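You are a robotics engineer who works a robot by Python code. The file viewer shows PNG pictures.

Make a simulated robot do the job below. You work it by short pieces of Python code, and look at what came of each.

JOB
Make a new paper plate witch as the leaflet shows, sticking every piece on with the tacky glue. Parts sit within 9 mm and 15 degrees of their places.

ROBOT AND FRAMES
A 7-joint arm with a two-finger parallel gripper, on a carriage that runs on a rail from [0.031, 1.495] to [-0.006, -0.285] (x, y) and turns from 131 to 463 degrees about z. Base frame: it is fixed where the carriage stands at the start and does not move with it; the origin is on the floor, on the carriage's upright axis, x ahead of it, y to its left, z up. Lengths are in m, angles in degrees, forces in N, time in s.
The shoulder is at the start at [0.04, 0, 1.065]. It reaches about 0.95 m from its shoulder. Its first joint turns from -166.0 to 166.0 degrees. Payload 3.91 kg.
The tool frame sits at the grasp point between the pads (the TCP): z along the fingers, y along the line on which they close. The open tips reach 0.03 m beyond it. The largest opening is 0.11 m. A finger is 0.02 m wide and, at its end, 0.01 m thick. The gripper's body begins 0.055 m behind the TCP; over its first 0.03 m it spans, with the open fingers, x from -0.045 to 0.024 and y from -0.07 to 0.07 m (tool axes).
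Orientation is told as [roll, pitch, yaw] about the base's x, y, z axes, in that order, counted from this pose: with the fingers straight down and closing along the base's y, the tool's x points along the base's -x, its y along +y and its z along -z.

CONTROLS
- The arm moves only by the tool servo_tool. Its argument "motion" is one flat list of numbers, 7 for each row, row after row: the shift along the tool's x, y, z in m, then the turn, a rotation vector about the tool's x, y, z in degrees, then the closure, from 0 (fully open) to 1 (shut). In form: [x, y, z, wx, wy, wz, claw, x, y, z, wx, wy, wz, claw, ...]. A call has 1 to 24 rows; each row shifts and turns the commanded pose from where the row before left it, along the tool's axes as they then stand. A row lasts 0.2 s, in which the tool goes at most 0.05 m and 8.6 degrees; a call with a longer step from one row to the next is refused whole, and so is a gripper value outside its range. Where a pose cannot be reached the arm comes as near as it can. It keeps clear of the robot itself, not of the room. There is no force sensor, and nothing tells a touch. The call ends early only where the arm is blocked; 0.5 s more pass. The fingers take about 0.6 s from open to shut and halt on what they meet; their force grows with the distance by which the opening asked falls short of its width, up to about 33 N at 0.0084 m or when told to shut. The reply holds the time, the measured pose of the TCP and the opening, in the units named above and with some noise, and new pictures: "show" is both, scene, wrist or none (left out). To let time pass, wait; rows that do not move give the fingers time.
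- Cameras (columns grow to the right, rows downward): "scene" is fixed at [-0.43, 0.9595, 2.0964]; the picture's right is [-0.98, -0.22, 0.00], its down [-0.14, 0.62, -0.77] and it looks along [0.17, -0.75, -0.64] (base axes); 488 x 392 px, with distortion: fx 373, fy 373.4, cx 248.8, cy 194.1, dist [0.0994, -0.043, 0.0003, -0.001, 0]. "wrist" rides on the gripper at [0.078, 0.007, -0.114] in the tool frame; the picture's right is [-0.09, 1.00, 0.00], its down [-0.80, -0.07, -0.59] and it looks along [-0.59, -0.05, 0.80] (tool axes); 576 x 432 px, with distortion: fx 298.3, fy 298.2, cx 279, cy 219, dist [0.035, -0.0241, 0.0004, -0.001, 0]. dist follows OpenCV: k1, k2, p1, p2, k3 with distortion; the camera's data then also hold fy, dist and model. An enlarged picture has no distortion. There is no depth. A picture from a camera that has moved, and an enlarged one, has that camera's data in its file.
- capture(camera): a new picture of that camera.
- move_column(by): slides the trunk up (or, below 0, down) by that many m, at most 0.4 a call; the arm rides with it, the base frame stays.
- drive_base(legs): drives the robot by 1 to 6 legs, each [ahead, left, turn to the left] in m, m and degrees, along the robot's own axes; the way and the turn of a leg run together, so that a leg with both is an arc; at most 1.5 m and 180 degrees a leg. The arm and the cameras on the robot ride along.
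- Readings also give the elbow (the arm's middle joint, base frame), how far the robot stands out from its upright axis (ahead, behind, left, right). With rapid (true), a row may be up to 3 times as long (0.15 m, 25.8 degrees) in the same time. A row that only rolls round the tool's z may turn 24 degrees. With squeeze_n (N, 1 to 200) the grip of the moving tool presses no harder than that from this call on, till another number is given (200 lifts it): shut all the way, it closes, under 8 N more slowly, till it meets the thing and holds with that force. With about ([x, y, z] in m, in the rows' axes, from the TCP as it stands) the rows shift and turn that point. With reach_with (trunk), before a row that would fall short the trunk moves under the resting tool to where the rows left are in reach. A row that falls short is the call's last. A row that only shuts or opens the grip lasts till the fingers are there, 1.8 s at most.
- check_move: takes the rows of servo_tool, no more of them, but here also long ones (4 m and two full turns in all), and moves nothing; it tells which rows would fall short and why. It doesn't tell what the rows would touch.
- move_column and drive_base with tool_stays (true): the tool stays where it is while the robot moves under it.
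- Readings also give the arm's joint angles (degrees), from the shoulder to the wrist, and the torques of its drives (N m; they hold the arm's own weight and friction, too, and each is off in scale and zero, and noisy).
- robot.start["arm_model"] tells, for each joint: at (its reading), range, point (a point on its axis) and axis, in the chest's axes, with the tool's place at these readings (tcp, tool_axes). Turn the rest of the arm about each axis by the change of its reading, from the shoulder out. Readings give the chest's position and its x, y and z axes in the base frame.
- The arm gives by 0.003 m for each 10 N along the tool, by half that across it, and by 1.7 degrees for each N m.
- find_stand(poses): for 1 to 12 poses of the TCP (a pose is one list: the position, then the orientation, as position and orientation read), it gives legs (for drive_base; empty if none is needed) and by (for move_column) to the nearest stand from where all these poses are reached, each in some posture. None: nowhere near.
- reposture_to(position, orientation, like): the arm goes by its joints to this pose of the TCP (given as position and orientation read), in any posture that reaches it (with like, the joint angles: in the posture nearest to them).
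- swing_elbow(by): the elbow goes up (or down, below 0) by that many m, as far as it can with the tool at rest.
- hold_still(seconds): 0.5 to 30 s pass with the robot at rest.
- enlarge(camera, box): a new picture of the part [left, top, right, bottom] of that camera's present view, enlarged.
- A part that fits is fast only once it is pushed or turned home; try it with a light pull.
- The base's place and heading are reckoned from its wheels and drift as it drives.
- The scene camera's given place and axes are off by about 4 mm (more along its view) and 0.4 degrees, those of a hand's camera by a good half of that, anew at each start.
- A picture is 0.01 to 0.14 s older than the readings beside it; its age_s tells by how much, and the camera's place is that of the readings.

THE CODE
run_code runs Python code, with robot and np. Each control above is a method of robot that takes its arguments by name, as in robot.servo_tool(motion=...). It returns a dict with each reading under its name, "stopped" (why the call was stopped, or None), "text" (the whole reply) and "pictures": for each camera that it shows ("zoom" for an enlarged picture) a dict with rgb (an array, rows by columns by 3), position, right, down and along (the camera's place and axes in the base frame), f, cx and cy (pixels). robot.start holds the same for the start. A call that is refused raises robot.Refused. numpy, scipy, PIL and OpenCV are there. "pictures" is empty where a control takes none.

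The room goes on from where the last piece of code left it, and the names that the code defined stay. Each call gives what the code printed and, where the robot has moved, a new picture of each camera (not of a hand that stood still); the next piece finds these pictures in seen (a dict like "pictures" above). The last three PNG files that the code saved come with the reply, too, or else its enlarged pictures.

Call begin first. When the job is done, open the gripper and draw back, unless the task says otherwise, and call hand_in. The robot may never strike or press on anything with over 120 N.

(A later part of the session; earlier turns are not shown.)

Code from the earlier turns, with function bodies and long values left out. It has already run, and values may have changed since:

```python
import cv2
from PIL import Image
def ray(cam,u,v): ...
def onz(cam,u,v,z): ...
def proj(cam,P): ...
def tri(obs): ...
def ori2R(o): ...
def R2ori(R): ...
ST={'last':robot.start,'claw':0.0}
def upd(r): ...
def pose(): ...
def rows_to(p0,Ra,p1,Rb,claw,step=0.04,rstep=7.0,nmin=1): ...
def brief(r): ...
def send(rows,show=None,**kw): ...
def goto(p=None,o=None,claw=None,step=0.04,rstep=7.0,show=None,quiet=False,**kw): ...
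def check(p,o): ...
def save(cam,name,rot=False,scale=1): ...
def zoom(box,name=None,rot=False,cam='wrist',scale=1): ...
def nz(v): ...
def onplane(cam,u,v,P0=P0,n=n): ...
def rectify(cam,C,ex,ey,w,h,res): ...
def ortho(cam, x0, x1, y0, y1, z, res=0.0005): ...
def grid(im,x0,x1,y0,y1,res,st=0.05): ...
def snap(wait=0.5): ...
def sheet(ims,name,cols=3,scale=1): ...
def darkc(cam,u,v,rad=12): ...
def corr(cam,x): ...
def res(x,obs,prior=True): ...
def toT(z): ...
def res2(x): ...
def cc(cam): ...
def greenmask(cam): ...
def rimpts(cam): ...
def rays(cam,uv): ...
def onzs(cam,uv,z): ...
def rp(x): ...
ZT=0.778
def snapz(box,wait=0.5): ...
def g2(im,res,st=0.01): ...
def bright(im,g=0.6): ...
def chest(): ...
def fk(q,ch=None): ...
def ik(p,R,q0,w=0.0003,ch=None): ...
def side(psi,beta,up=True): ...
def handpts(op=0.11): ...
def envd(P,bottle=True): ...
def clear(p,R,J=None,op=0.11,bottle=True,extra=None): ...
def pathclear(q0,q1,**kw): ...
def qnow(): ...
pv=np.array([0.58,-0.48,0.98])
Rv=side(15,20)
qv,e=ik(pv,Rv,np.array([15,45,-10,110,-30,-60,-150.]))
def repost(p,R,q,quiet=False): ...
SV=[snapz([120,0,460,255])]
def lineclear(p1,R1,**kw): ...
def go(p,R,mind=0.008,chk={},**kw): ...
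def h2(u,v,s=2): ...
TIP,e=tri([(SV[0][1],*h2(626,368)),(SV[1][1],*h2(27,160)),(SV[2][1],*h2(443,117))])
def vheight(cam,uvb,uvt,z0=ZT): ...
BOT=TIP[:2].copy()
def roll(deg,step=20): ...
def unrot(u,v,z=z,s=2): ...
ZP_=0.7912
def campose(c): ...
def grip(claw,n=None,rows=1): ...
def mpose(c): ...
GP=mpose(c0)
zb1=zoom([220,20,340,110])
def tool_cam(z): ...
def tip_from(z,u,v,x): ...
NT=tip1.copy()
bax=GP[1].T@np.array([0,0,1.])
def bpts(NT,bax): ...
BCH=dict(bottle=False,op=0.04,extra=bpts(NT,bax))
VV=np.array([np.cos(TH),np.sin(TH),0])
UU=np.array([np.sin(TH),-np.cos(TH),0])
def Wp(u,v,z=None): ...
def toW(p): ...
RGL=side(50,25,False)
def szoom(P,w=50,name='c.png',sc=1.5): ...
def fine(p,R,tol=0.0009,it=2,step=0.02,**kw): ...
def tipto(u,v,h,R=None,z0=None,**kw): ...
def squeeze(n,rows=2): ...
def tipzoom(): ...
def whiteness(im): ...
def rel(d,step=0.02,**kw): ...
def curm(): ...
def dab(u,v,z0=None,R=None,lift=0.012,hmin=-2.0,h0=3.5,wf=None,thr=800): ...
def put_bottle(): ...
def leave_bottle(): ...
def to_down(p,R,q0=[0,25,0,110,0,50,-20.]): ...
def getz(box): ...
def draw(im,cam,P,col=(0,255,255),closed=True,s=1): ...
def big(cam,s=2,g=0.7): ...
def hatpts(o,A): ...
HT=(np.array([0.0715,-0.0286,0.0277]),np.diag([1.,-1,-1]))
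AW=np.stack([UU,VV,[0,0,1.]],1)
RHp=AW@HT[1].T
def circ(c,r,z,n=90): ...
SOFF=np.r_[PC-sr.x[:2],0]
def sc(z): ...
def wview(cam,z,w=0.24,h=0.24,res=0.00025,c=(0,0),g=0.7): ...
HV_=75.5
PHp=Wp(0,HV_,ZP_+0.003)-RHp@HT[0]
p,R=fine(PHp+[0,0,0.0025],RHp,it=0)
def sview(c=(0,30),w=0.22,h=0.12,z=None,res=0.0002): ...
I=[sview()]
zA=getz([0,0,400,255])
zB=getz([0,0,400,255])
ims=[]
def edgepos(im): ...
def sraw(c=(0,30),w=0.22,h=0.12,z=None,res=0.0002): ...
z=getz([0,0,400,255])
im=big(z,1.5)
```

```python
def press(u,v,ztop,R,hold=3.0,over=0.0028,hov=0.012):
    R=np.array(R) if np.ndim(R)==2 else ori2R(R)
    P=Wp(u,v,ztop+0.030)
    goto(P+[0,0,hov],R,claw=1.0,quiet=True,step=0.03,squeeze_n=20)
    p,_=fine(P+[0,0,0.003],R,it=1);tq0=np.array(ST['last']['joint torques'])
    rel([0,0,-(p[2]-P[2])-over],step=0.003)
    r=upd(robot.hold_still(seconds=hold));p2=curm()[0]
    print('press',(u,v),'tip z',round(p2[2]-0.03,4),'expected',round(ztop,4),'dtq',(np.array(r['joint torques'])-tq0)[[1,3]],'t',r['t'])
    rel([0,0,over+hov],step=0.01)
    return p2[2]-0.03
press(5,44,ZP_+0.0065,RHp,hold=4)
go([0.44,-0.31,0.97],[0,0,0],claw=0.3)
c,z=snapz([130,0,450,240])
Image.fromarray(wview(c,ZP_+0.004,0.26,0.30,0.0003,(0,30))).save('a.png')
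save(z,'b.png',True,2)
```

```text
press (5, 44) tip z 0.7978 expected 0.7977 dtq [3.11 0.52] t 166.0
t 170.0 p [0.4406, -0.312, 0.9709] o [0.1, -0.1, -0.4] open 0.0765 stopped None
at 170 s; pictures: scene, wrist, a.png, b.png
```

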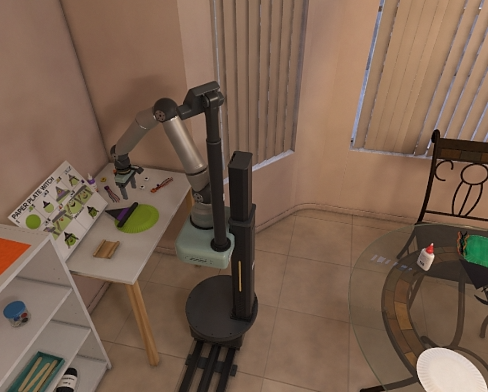

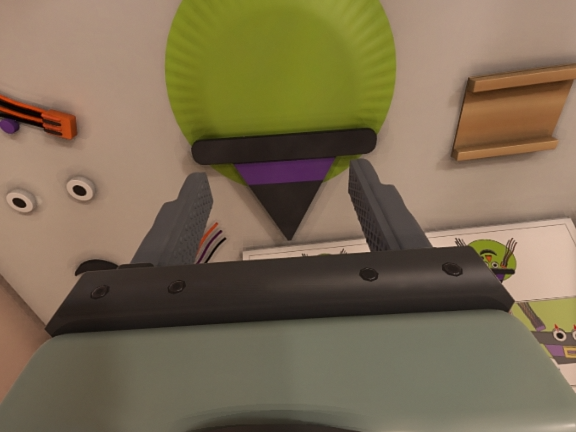

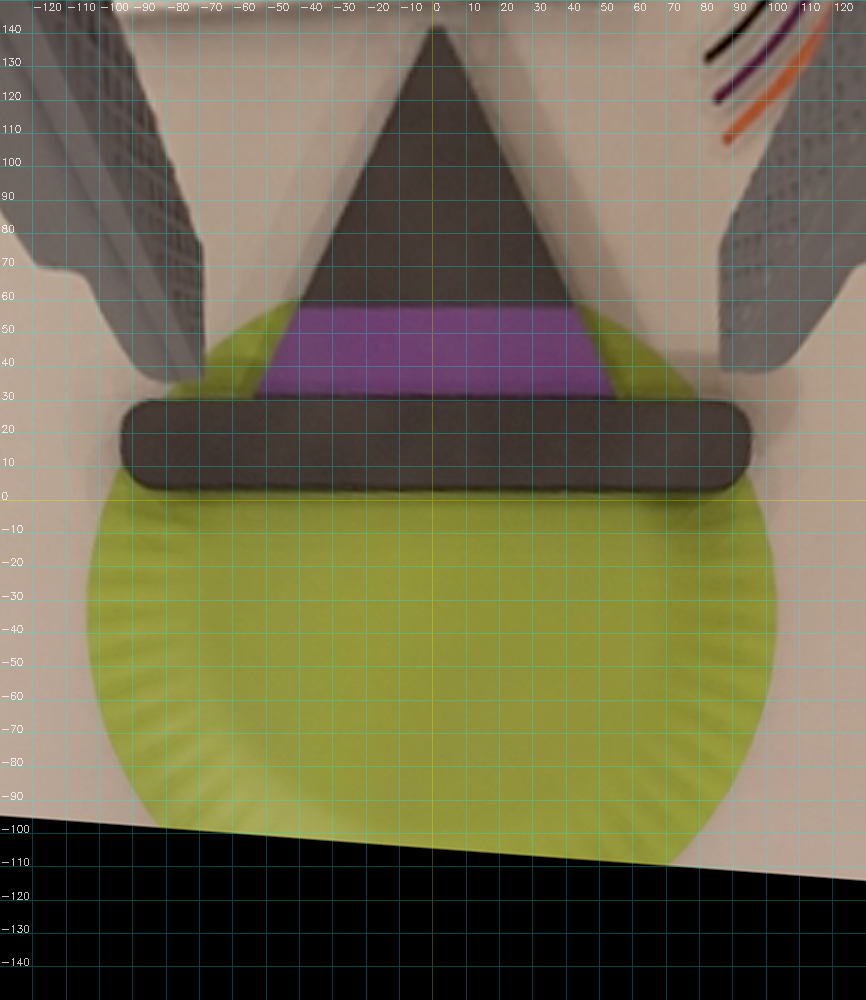

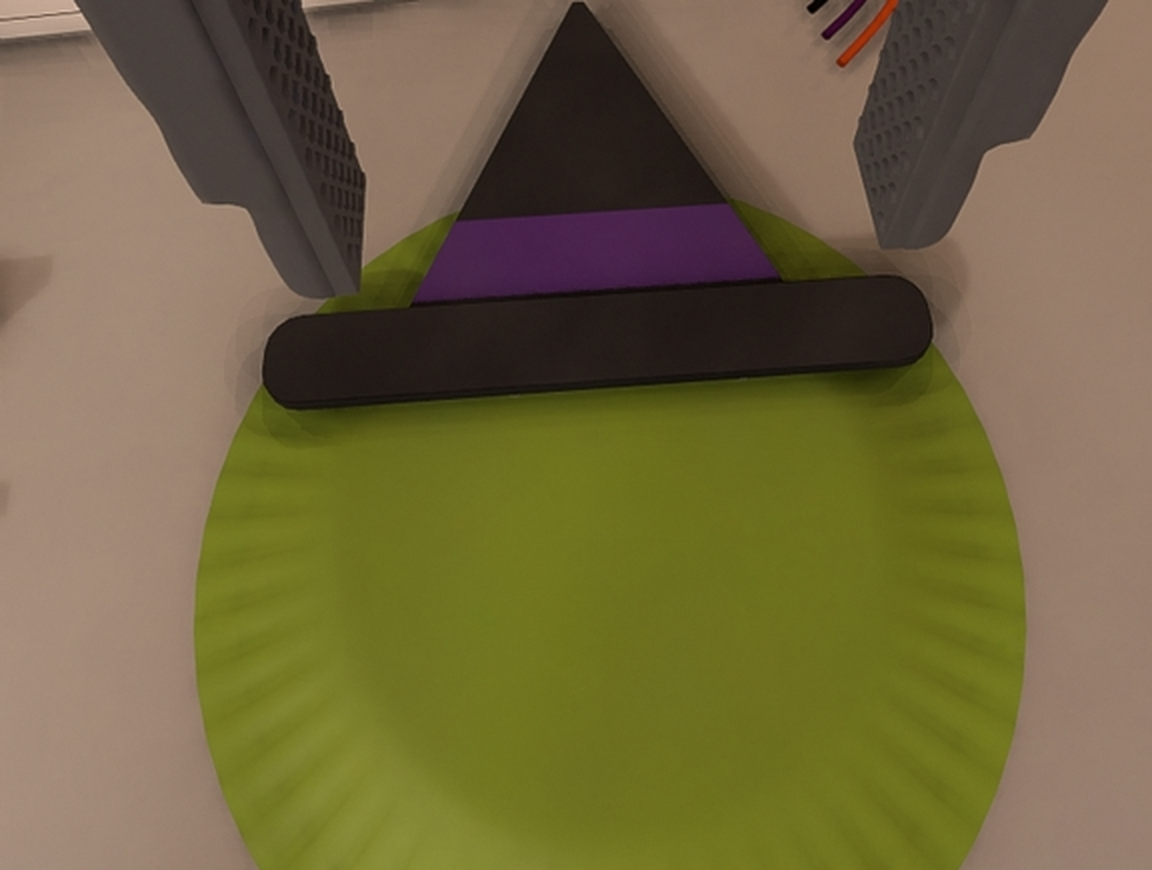

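```python
print(toW(onz(z,*unrot(515,396,z),ZP_)),toW(onz(z,*unrot(743,377,z),ZP_)))
def oview(cam,C,z,w=0.07,h=0.07,res=0.000125,g=0.65,st=0.005):
    return g2(bright(rectify(cam,np.array([C[0],C[1],z]),np.array([0,-1.,0]),np.array([1.,0,0]),w,h,res),g),res,st)
def lookat(P,half=55):
    c=cc(snap());u,v=proj(c,P)[0];u=np.clip(u,half*4/3,575-half*4/3);v=np.clip(v,half,431-half)
    return getz([u-half*4/3,v-half,u+half*4/3,v+half])
def tool(yaw,tilt=0): return ori2R([0,-tilt,yaw])
def hover(P,R,d): return np.array(P)-(0.03+d)*R[:,2]
SUR={}
BK=np.array([0.759,-0.567,ZT+0.008]);Rb=tool(13,18)
go([0.62,-0.55,0.93],Rb,claw=0.3,quiet=True)
r=go(hover(BK,Rb,0.035),Rb,chk=dict(op=0.077));print(r['joint angles'])
SUR['bk']=lookat(BK)
NS=np.array([0.735,-0.652,ZT+0.012]);Rn=tool(0,20)
r=go(hover(NS,Rn,0.04)+[0,0.015,0],Rn,chk=dict(op=0.077));print(r['joint angles'])
SUR['ns']=lookat(NS)
MO=np.array([0.640,-0.588,ZT+0.006])
r=go(hover(MO,tool(0),0.05),tool(0),chk=dict(op=0.077));SUR['mo']=lookat(MO,65)
HPu=np.array([0.703,-0.499,ZT+0.012])
r=go(hover(HPu,tool(-35,8),0.04),tool(-35,8),chk=dict(op=0.077));SUR['hp']=lookat(HPu);SUR['hpfull']=cc(snap());print(r['joint angles'])
sheet([oview(SUR['bk'],BK,BK[2]),oview(SUR['ns'],NS,NS[2]),oview(SUR['mo'],MO,MO[2],0.09),oview(SUR['hp'],HPu,HPu[2])],'a.png',2)
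```

```text
[-24.2308  33.4232   0.    ] [39.8028 33.9807  0.    ]
t 173.8 p [0.739, -0.5716, 0.8489] o [-0.2, -17.7, 13.0] open 0.0765 stopped None
[30.6, 72.8, 12.0, 39.9, 0.1, 54.1, -41.5]
t 175.1 p [0.7077, -0.6365, 0.8561] o [0.0, -20.1, 0.0] open 0.0765 stopped None
[35.5, 70.0, 9.9, 44.6, 2.3, 48.9, -34.8]
t 176.6 p [0.6429, -0.5903, 0.8637] o [0.1, -0.1, -0.2] open 0.0765 stopped None
Traceback (most recent call last):
  File "code48", line 21, in <module>
    r=go(hover(HPu,tool(-35,8),0.04),tool(-35,8),chk=dict(op=0.077));SUR['hp']=lookat(HPu);SUR['hpfull']=cc(snap());print(r['joint angles'])
  File "code24", line 11, in go
    if min(c.values())<mind or e>0.002: raise Exception(('unsafe',c,q,e))
                                        ^^^^^^^^^^^^^^^^^^^^^^^^^^^^^^^^^
Exception: ('unsafe', {'table': 0.05, 'wallY': 0.074, 'wallX': 0.062, 'leaf': 0.027, 'shelf': 0.344, 'bottle': -0.001}, array([16., 60., -6., 62.,  4., 50., 14.]), np.float64(0.0))
at 177 s; pictures: scene, wrist, 334_zoom.png, 338_zoom.png, 342_zoom.png
```

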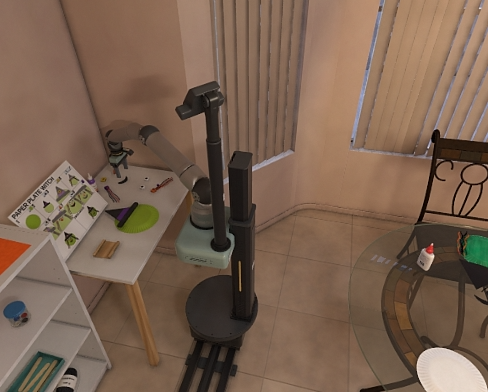

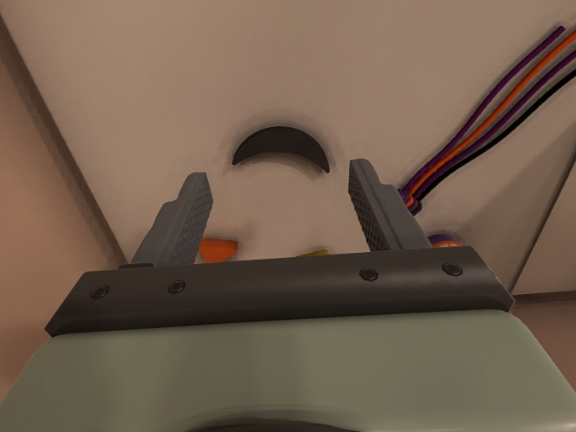

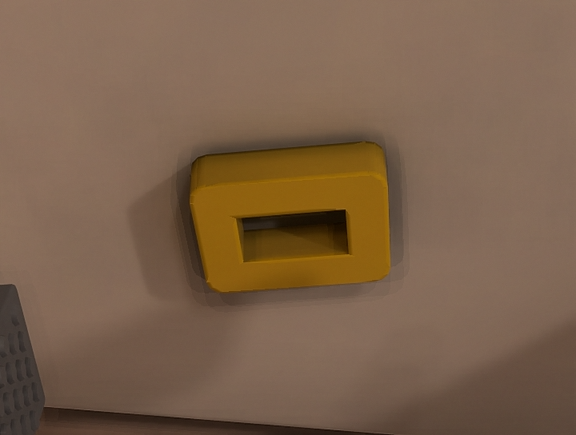

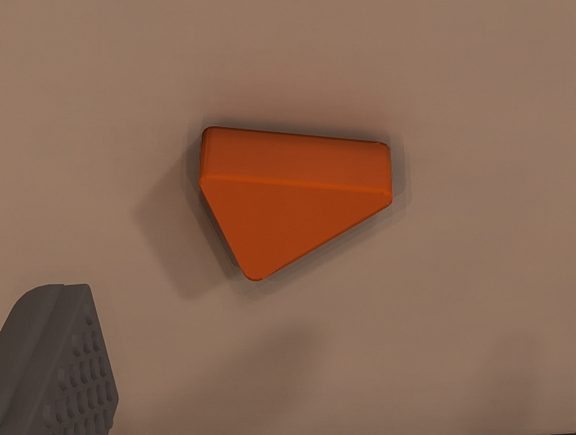

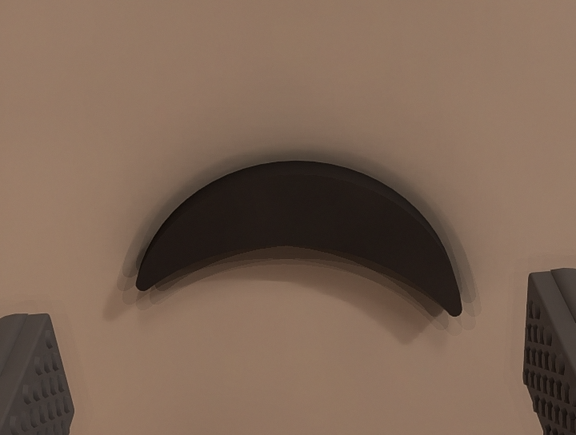

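```python
def handpts(op=0.11):
    P=[]
    for sx in(-1,1):
        for sy in(-1,1):
            P+=[[sx*0.01,sy*(op/2+0.01),0.03],[sx*0.01,sy*op/2,0.03],[sx*0.012,sy*(op/2+0.016),0.005],[sx*0.012,sy*(op/2+0.016),-0.02],[sx*0.012,sy*(op/2+0.018),-0.045]]
    for x in(-0.026,0,0.026):
        for y in np.linspace(-0.072,0.072,13):
            for z in(-0.055,-0.08,-0.11): P.append([x,y,z])
    for y in(-0.025,0,0.025):
        for z in(-0.055,-0.11): P.append([-0.045,y,z])
    for x in(0.068,0.105):
        for y in(-0.012,0.026):
            for z in(-0.108,-0.145): P.append([x,y,z])
    return np.array(P)
_envd=envd
def envd(P,bottle=True):
    D=_envd(P,False);x,y,z=P.T
    if bottle:
        r=np.hypot(x-BOT[0],y-BOT[1]);D['bottle']=np.minimum.reduce([np.hypot(np.clip(r-a,0,None),np.clip(z-b,0,None)) for a,b in[(0.019,0.866),(0.011,0.877),(0.005,0.905)]])
    return D
for t in(15,20,25):
    print(t,clear(hover(HPu,tool(-35,t),-0.007),tool(-35,t),op=0.04),clear(hover(HPu,tool(-35,t),0.04),tool(-35,t),op=0.04)['bottle'])
Rp=tool(-35,20)
r=go(hover(HPu,Rp,0.04),Rp,claw=0.6,chk=dict(op=0.05));SUR['hp']=lookat(HPu);SUR['hpfull']=cc(snap());print(r['joint angles'])
sheet([oview(SUR['bk'],BK,BK[2]),oview(SUR['ns'],NS,NS[2]),oview(SUR['mo'],MO,MO[2],0.09),oview(SUR['hp'],HPu,HPu[2])],'a.png',2)
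```

```text
15 {'table': 0.002650328764951304, 'wallY': 0.17919550862028755, 'wallX': 0.0816672012785219, 'leaf': 0.02287202994930415, 'shelf': 0.4795886351277953, 'bottle': 0.006071509623212901} 0.021184374549454727
20 {'table': 0.0020019502212419438, 'wallY': 0.1833090548566858, 'wallX': 0.08754195413667554, 'leaf': 0.016916194218224434, 'shelf': 0.47315121590063797, 'bottle': 0.009060757901292281} 0.02506829899382915
25 {'table': 0.001429662873336457, 'wallY': 0.18741279861980087, 'wallX': 0.09340270761214875, 'leaf': 0.011265580677012943, 'shelf': 0.46739533256926385, 'bottle': 0.014812173494634451} 0.027351246038309383
t 178.8 p [0.6832, -0.4849, 0.8551] o [0.3, -20.0, -34.9] open 0.0436 stopped None
[11.3, 53.8, -9.8, 78.8, 3.8, 28.7, 15.8]
at 180 s; pictures: scene, wrist, a.png
```

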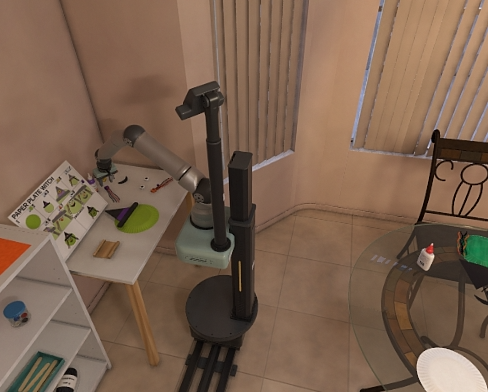

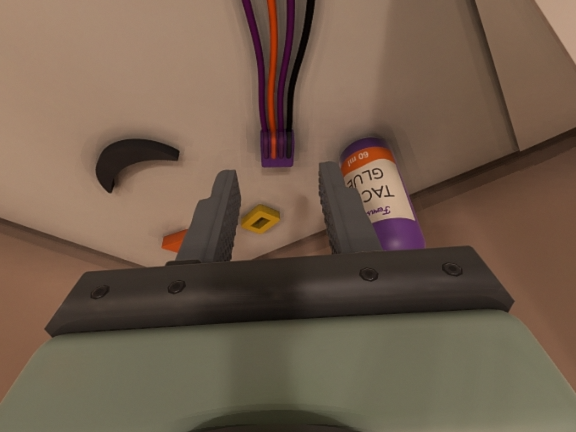

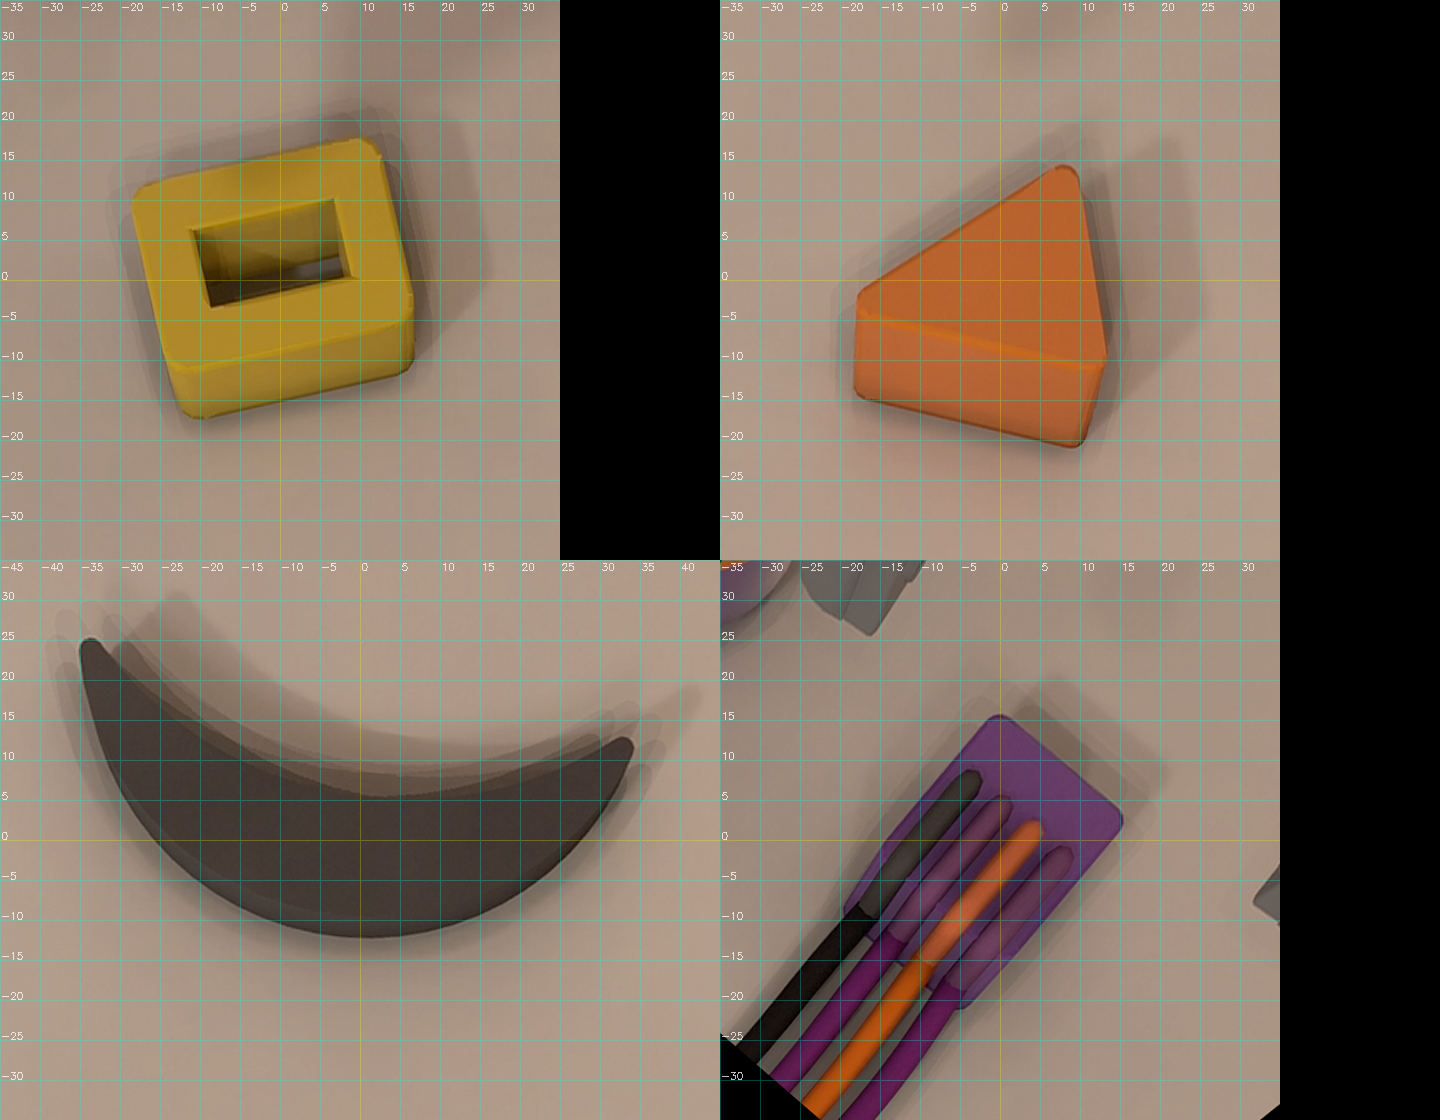

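```python
go([0.60,-0.53,0.90],tool(0),quiet=True,chk=dict(op=0.05))
E1=np.array([0.5157,-0.5487,ZT+0.008]);E2=np.array([0.5249,-0.6262,ZT+0.008]);WA=np.array([0.438,-0.585,ZT+0.008]);HO=np.array([0.441,-0.531,ZT+0.012])
go(hover((E1+E2)/2,tool(0),0.05),tool(0),claw=0.0);SUR['e1']=lookat(E1,45);SUR['e2']=getz(np.r_[proj(cc(snap()),E2)[0]-[60,45],proj(cc(snap()),E2)[0]+[60,45]])
go(hover(HO,tool(65),0.05)+[0,-0.02,0],tool(65));SUR['ho']=lookat(HO,50);SUR['wa']=lookat(WA,45);SUR['hofull']=cc(snap());print(ST['last']['joint angles'])
sheet([oview(SUR['e1'],E1,E1[2]),oview(SUR['e2'],E2,E2[2]),oview(SUR['ho'],HO,HO[2]),oview(SUR['wa'],WA,WA[2])],'a.png',2)
sheet([SUR['e1'],SUR['wa']],'b.png',2)
```

```text
t 182.5 p [0.5221, -0.5875, 0.8635] o [-0.3, -0.2, -0.1] open 0.1102 stopped None
t 186.4 p [0.4403, -0.5523, 0.8713] o [0.0, -0.3, 65.3] open 0.1102 stopped None
[51.6, 39.0, 20.3, 106.9, -20.3, 37.8, -84.6]
at 188 s; pictures: scene, wrist, a.png, b.png
```

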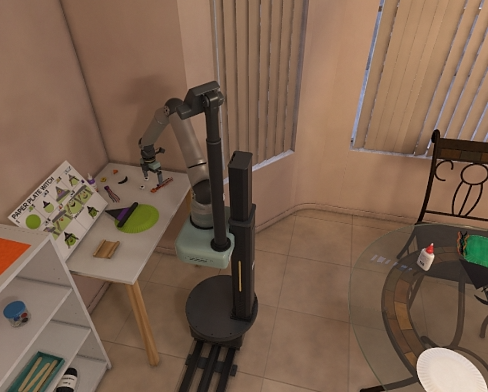

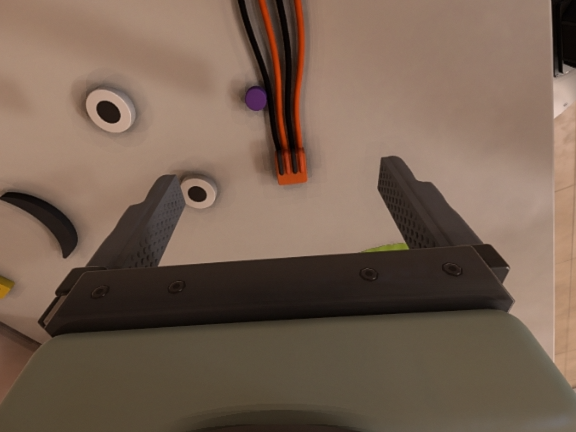

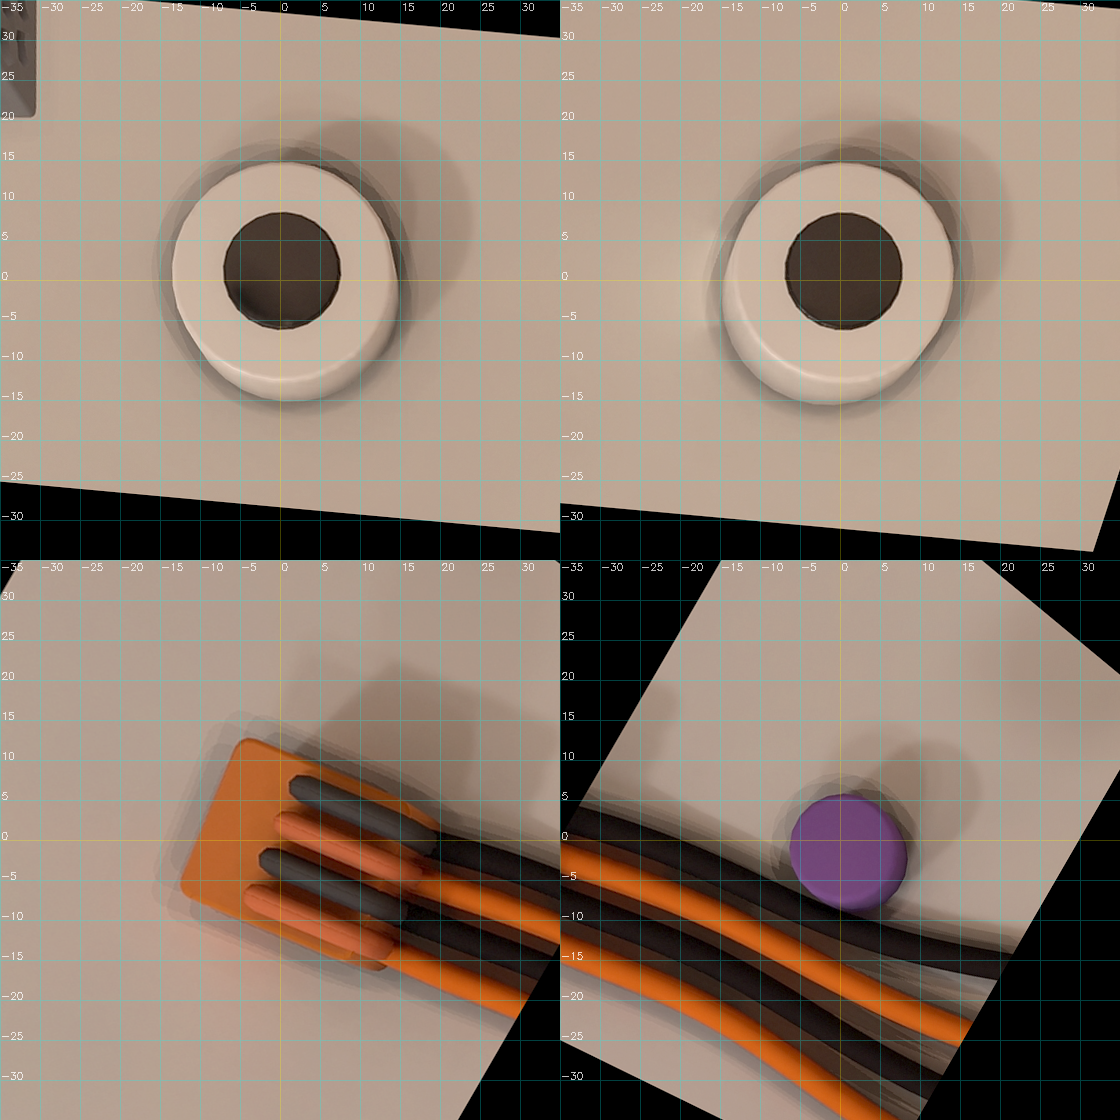

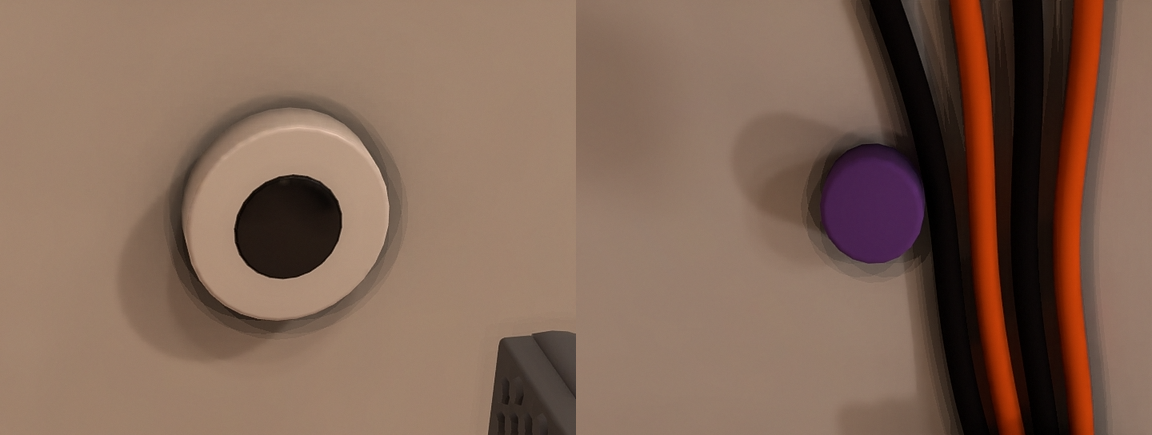

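```python
PARTS=dict(bk=(np.array([0.7615,-0.566,ZT]),12.6),ns=(np.array([0.7355,-0.653,ZT]),99.7),mo=(np.array([0.6578,-0.5875,ZT]),-10.4),hp=(np.array([0.7035,-0.4992,ZT]),-40.8),
 ho=(np.array([0.4399,-0.5332,ZT]),66.7),e1=(np.array([0.5168,-0.5487,ZT]),0),e2=(np.array([0.526,-0.6264,ZT]),0),wa=(np.array([0.4368,-0.5855,ZT]),0))
TEMPL=np.asarray(zb1['rgb'])[70:150,135:230].astype(np.uint8)
def tipfind():
    z=zoom([220,20,340,110]);g=lambda a:cv2.Sobel(cv2.GaussianBlur(cv2.cvtColor(np.ascontiguousarray(a).astype(np.uint8),cv2.COLOR_RGB2GRAY),(0,0),1.2),cv2.CV_32F,1,0)**2+cv2.Sobel(cv2.GaussianBlur(cv2.cvtColor(np.ascontiguousarray(a).astype(np.uint8),cv2.COLOR_RGB2GRAY),(0,0),1.2),cv2.CV_32F,0,1)**2
    m=cv2.matchTemplate(np.sqrt(g(z['rgb'])),np.sqrt(g(TEMPL)),cv2.TM_CCOEFF_NORMED);_,mx,_,loc=cv2.minMaxLoc(m)
    return z,loc[0]-135+178,loc[1]-70+94,mx
def pick_bottle():
    global NT,BCH,GP2
    p,R=pose()
    if p[2]<0.93: goto([p[0],p[1],0.95],R,quiet=True,step=0.04)
    c=pathclear(qnow(),qv)
    if min(c.values())<0.03:
        print('via',c);go([0.46,-0.40,1.0],tool(0),quiet=True);c=pathclear(qnow(),qv)
        if min(c.values())<0.03: raise Exception(c)
    repost(pv,Rv,qv,True)
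    go(GP[0]-0.06*GP[1][:,2]+[0,0,0.01],GP[1],claw=0.38,quiet=True,chk=dict(op=0.07))
    fine(GP[0]-0.03*GP[1][:,2]+[0,0,0.003],GP[1],it=0)
    p,R=fine(GP[0],GP[1],it=1);print('grasp err',(p-GP[0])*1000)
    grip(1.0,4);GP2=curm()
    rel([0,0,0.03],step=0.015)
    z,u,v,m=tipfind();NT=tip_from(z,u,v,0);print('tip px',u,v,round(m,2),NT,ST['last']['opening'])
    return z
z=pick_bottle()
zc=zoom([200,20,360,200],'a.png',scale=2)
```

```text
grasp err [-0.3045 -0.1312 -0.0554]
t 198.3 p [0.749, -0.4609, 0.8351] o [-0.6, 77.7, -165.7] open 0.0378 stopped None
tip px 179 97 0.96 [ 0.0711 -0.     -0.004 ] 0.0378
at 199 s; pictures: scene, wrist, a.png
```

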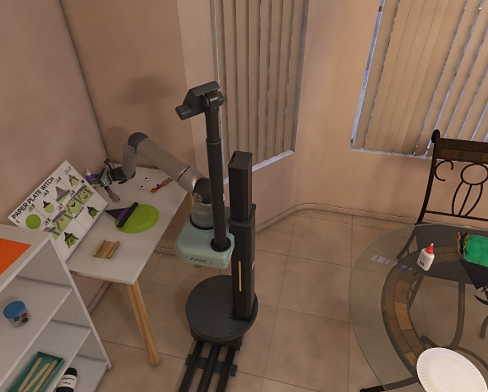

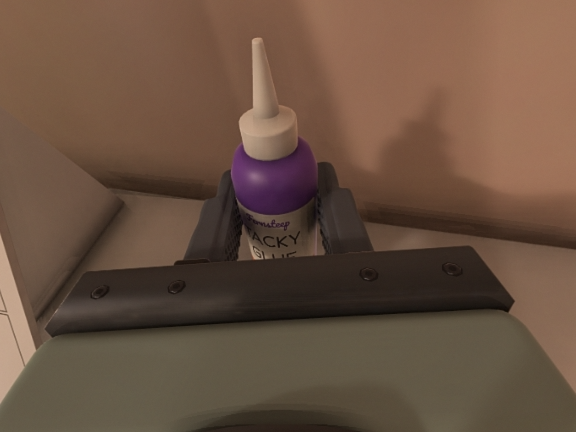

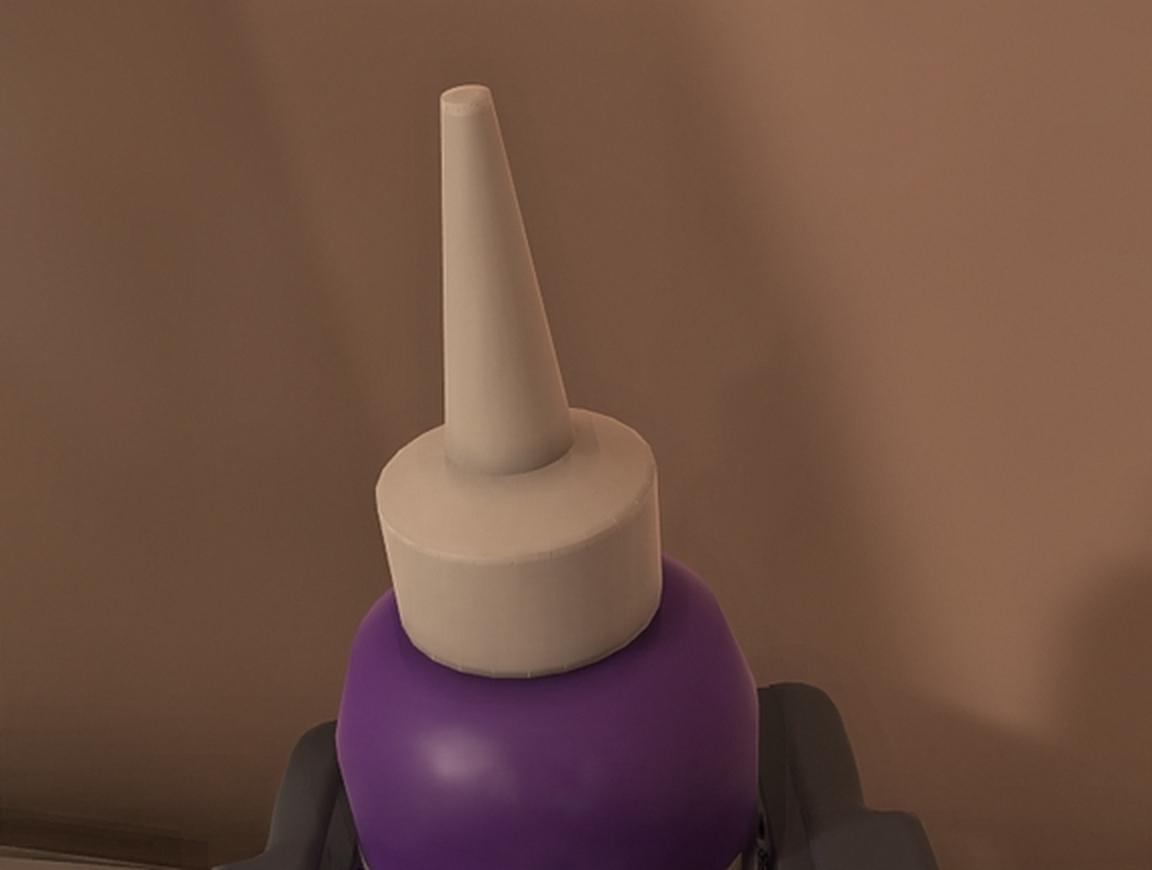

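```python
def ang(c,a,b): r1=ray(c,*h2(*a))[1];r2=ray(c,*h2(*b))[1];return np.arccos(r1@r2),nz(r1+r2)
a1,d1=ang(SV[2][1],(398,297),(528,288));o=SV[2][1]['position'];D1=np.linalg.norm((TIP-o)[:2])/np.linalg.norm(d1[:2]);capd=2*D1*np.sin(a1/2);print(capd,o+d1*D1)
a2,d2=ang(tool_cam(zc),(376,490),(657,478));D2=capd/2/np.sin(a2/2);capT=tool_cam(zc)['position']+d2*D2;print(capT,'expected',NT-bax*(TIP[2]-(o+d1*D1)[2]))
def to_plate(u,v,z0,R):
    go([0.66,-0.49,0.92],side(15,15),chk=BCH,quiet=True,step=0.045)
    P=Wp(u,v,0.89)-R@NT;Ru=R@np.diag([-1.,-1,1])
    go(P,Ru,chk=BCH,quiet=True,step=0.045,rstep=8)
    roll(180,20)
    go(Wp(u,v,z0+0.015)-R@NT,R,chk=BCH,quiet=True,step=0.03)
ZB_=ZP_+0.0035
to_plate(-17,79,ZB_,RGL)
p,R=tipto(-17,79,8,RGL,ZB_)
zz=getz([110,0,430,120]);im=big(zz)
HM=lambda z:Wp(1,74.7,z)
band=np.array([Wp(1+a,74.7+b,ZB_) for a,b in[(-54,-13),(-41.5,13),(41.5,13),(54,-13)]])
draw(im,zz,band,s=2);draw(im,zz,hatpts(HM(ZB_),AW)[3:7],(255,255,0),False,s=2);Image.fromarray(im[::-1,::-1]).save('a.png')
zs=sc(dict(szoom(Wp(0,70),50,None)));im=big(zs);draw(im,zs,band,s=2);draw(im,zs,np.array([p+R@NT,p+R@NT-[0,0,0.008]]),(255,0,0),False,s=2)
draw(im,zs,np.array([p+R@[x,y,0.03] for x,y in[(0.01,0.019),(-0.01,0.019),(-0.01,0.029),(0.01,0.029)]]),(255,255,0),s=2);Image.fromarray(im).save('b.png')
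```

```text
0.022298602444253104 [ 0.759  -0.4596  0.8761]
[0.0438 0.0001 0.0004] expected [ 0.0443 -0.      0.0016]
t 204.2 p [0.5364, -0.2662, 0.9513] o [-0.4, -65.0, 50.3] open 0.0378 stopped None
[16.0, 34.1, -6.0, 124.4, -81.3, -62.9, 24.2]
tip [-16.3741  79.9074  11.9945]
at 207 s; pictures: scene, wrist, a.png, b.png
```

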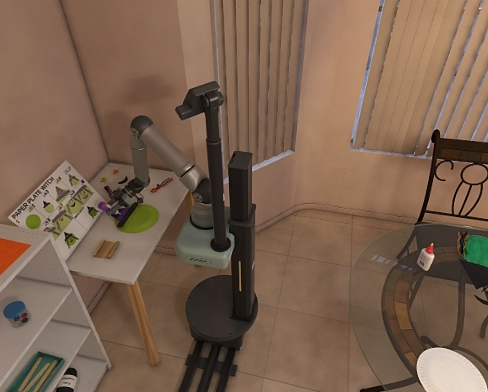

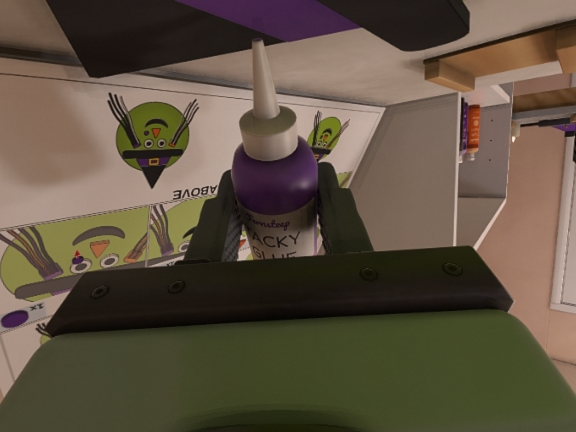

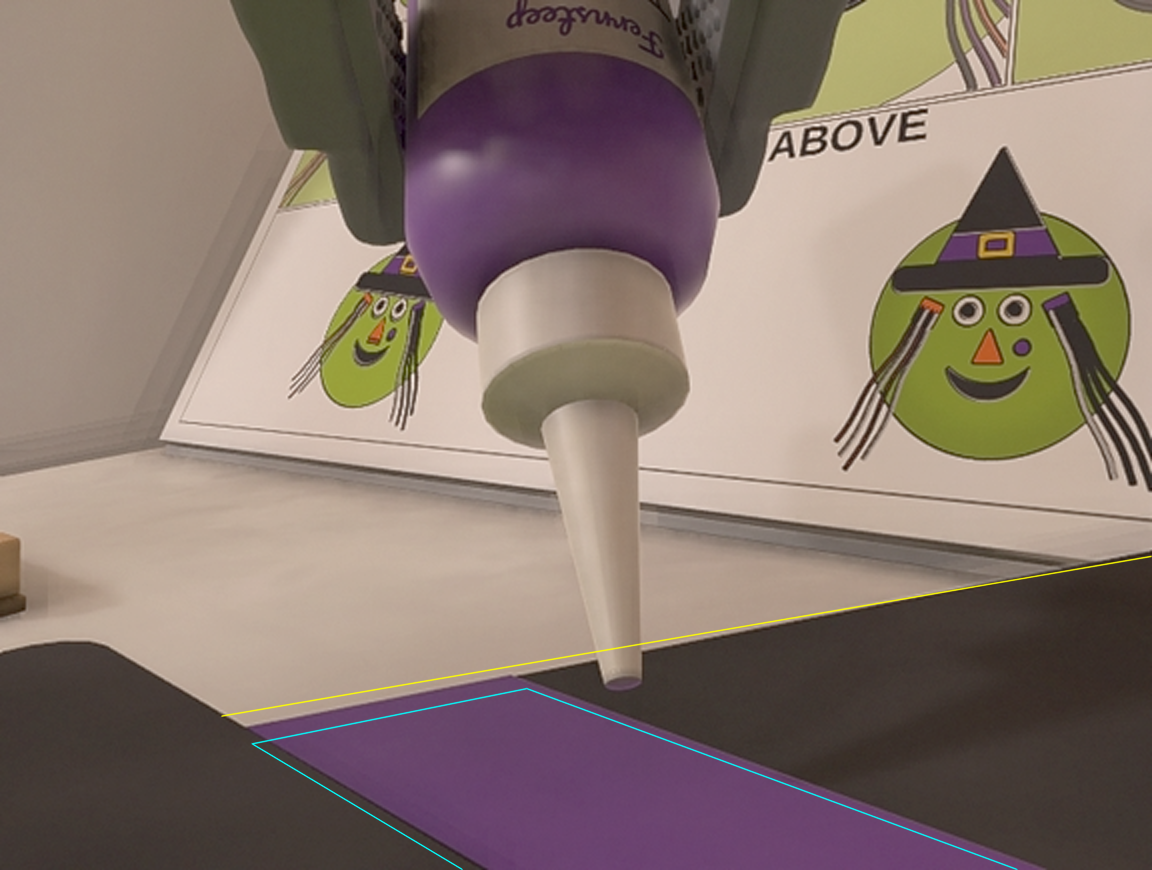

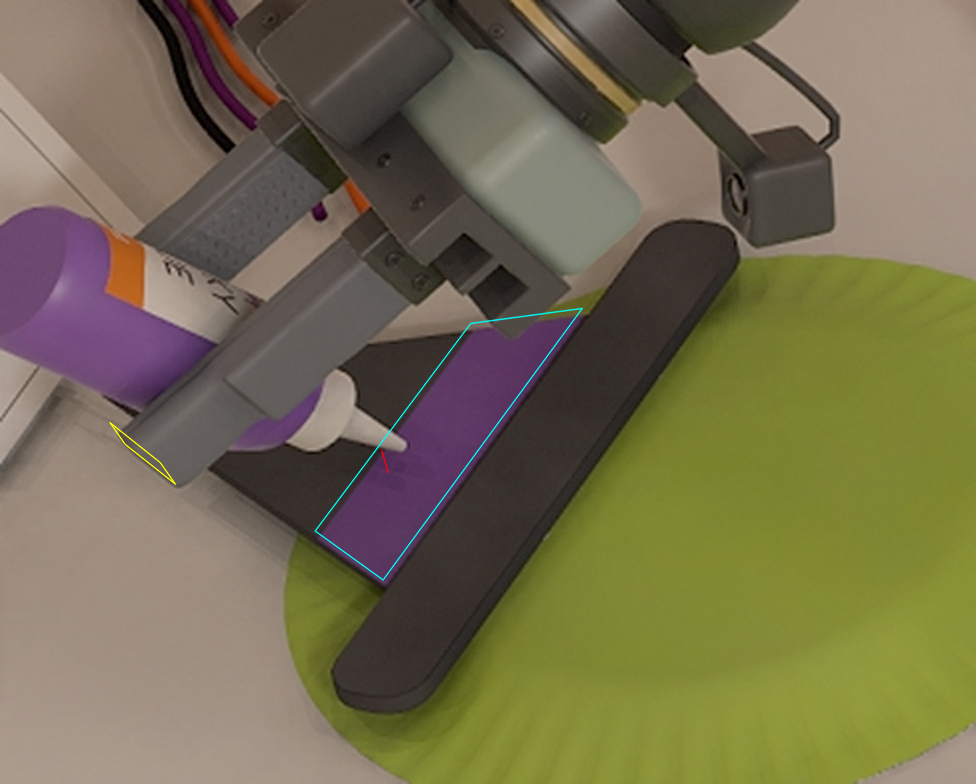

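```python
def whiteness(im):
    s=im[225:420,200:420].astype(float);return int(((s[...,2]>0.6*s[...,1])&(s[...,1]>0.75*s[...,0])&(s[...,1]>85)).sum())
DOFF=np.array([7.7,-4.6])
def dot(u,v,z0=None,h0=4.0,**kw): return dab(u-DOFF[0],v-DOFF[1],z0,h0=h0,**kw)
I=[dot(1-12.0,74.7,ZB_,h0=5)]
Image.fromarray(sview((0,70),0.12,0.08,ZB_,0.000125)).save('b.png')
sheet(I,'a.png')
```

```text
tip [-19.002   79.7058   8.8786]
(np.float64(-18.7), np.float64(79.3)) [(np.float64(5.4), np.float64(5.4), 0), (np.float64(4.4), np.float64(4.6), 0), (np.float64(3.4), np.float64(3.0), 0), (np.float64(2.4), np.float64(2.4), 8309)] t 212.2
at 213 s; pictures: scene, wrist, b.png, a.png
```

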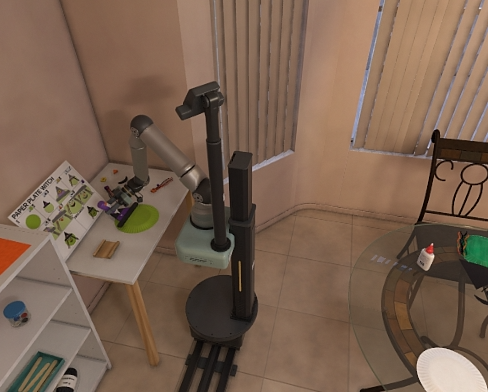

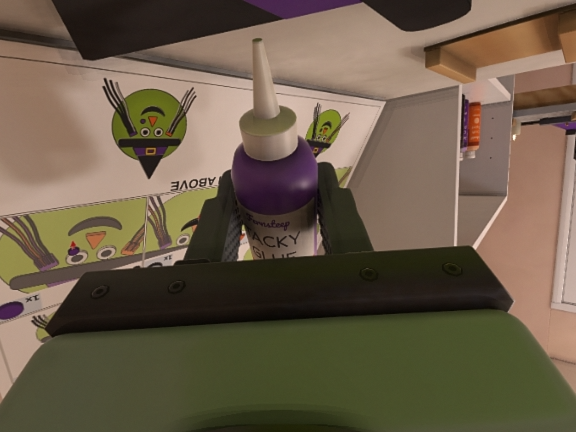

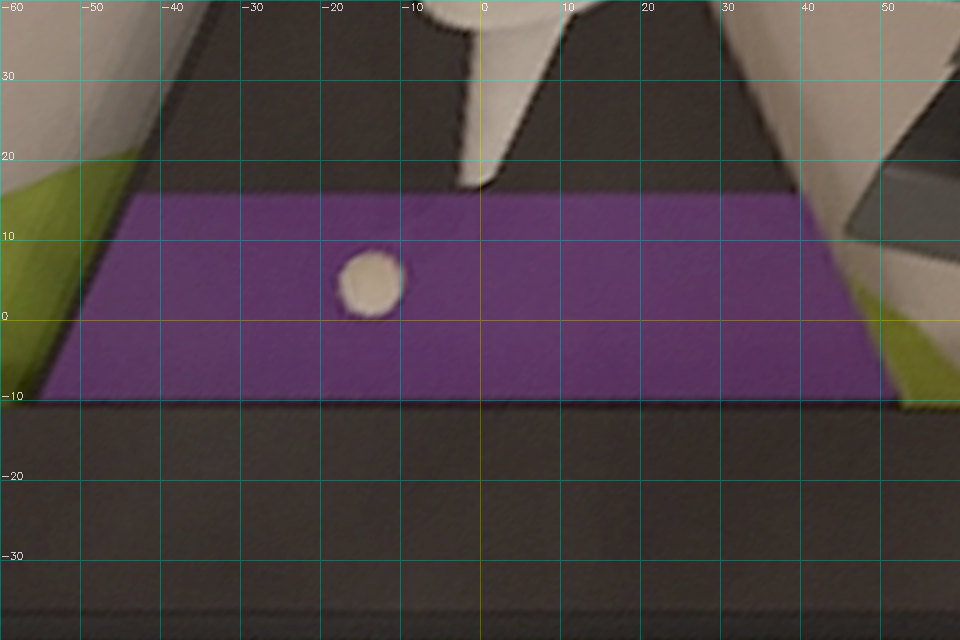

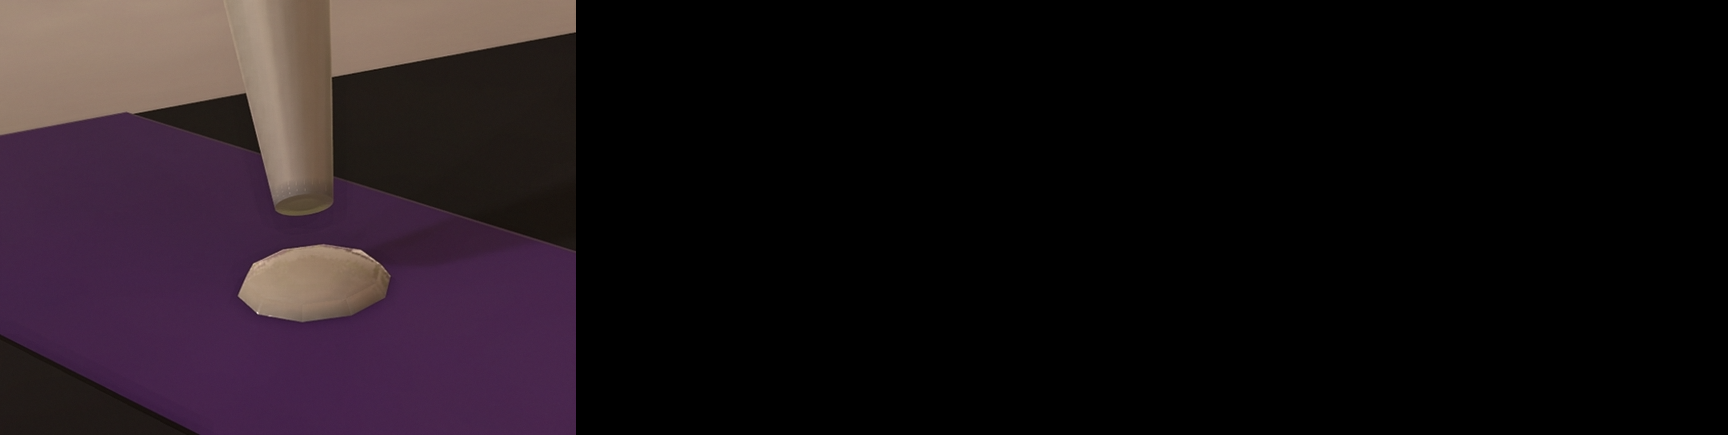

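```python
SOFF=SOFF+0.0026*UU+0.0016*VV
I=[dot(1+12.0,74.0,ZB_,h0=3.8)]
Ib=sview((0,70),0.12,0.08,ZB_,0.000125)
put_bottle();leave_bottle()
def tcp_for(G,R,zlow):
    # fingertip-edge centre over G, lowest fingertip corner at zlow
    zc=zlow+0.01*abs(R[2,0]);return np.r_[G[0],G[1],zc]-0.03*R[:,2]
def lowz(p,R): return (p+0.03*R[:,2])[2]-0.01*abs(R[2,0])
def azv(a): return np.array([np.cos(np.radians(a)),np.sin(np.radians(a)),0])
def approach(G,R,op,zt=ZT):
    P=tcp_for(G,R,zt+0.002)
    go(P+[0,0,0.035],R,claw=1-op/0.11,chk=dict(op=op),quiet=True,mind=0.006)
    p,Rm=fine(P+[0,0,0.014],R,it=1);return P
Gb=PARTS['bk'][0]+0.002*azv(12.6);Rb=tool(12.6,18)
to_down([0.64,-0.56,0.93],Rb,[25,45,0,85,0,40,-40.])
Pb=approach(Gb,Rb,0.046)
def predview(P,R,G,zt,box=[200,110,360,230],op=0.046,w=0.08):
    z=getz(box);im=oview(z,G,zt,w,w)
    for sy in(-1,1):
        Q=np.array([P+R@[x,sy*y,0.03] for x,y in[(0.01,op/2),(-0.01,op/2),(-0.01,op/2+0.01),(0.01,op/2+0.01)]])
        uv=np.stack([-(Q[:,1]-G[1]),-(Q[:,0]-G[0])],1)/0.000125+w/0.000125/2;cv2.polylines(im,[uv.round().astype(np.int32)],True,(255,0,0),1)
    return im
sheet([Ib,predview(Pb,Rb,Gb,ZT+0.008,[190,90,370,225])],'a.png',2);print(ST['last']['t'])
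```

```text
tip [ 4.968  78.3912  7.6826]
(np.float64(5.3), np.float64(78.6)) [(np.float64(4.2), np.float64(4.2), 0), (np.float64(3.2), np.float64(3.7), 0), (np.float64(2.2), np.float64(2.0), 8924)] t 216.7
t 220.5 p [0.5364, -0.29, 0.95] o [0.5, 65.0, -129.5] open 0.0378 stopped None
[12.9, 35.7, -13.0, 122.8, -82.5, -67.9, -154.9]
put [ 1.0382 -0.8722  0.1744]
t 225.6 p [0.7493, -0.4591, 0.8345] o [-1.6, 77.9, -166.7] open 0.0679 stopped None
t 230.5 p [0.6398, -0.5601, 0.929] o [0.1, -17.8, 12.5] open 0.0679 stopped None
[34.3, 48.2, 7.4, 75.5, 9.4, 43.8, -48.7]
234.6
at 235 s; pictures: scene, wrist, a.png
```

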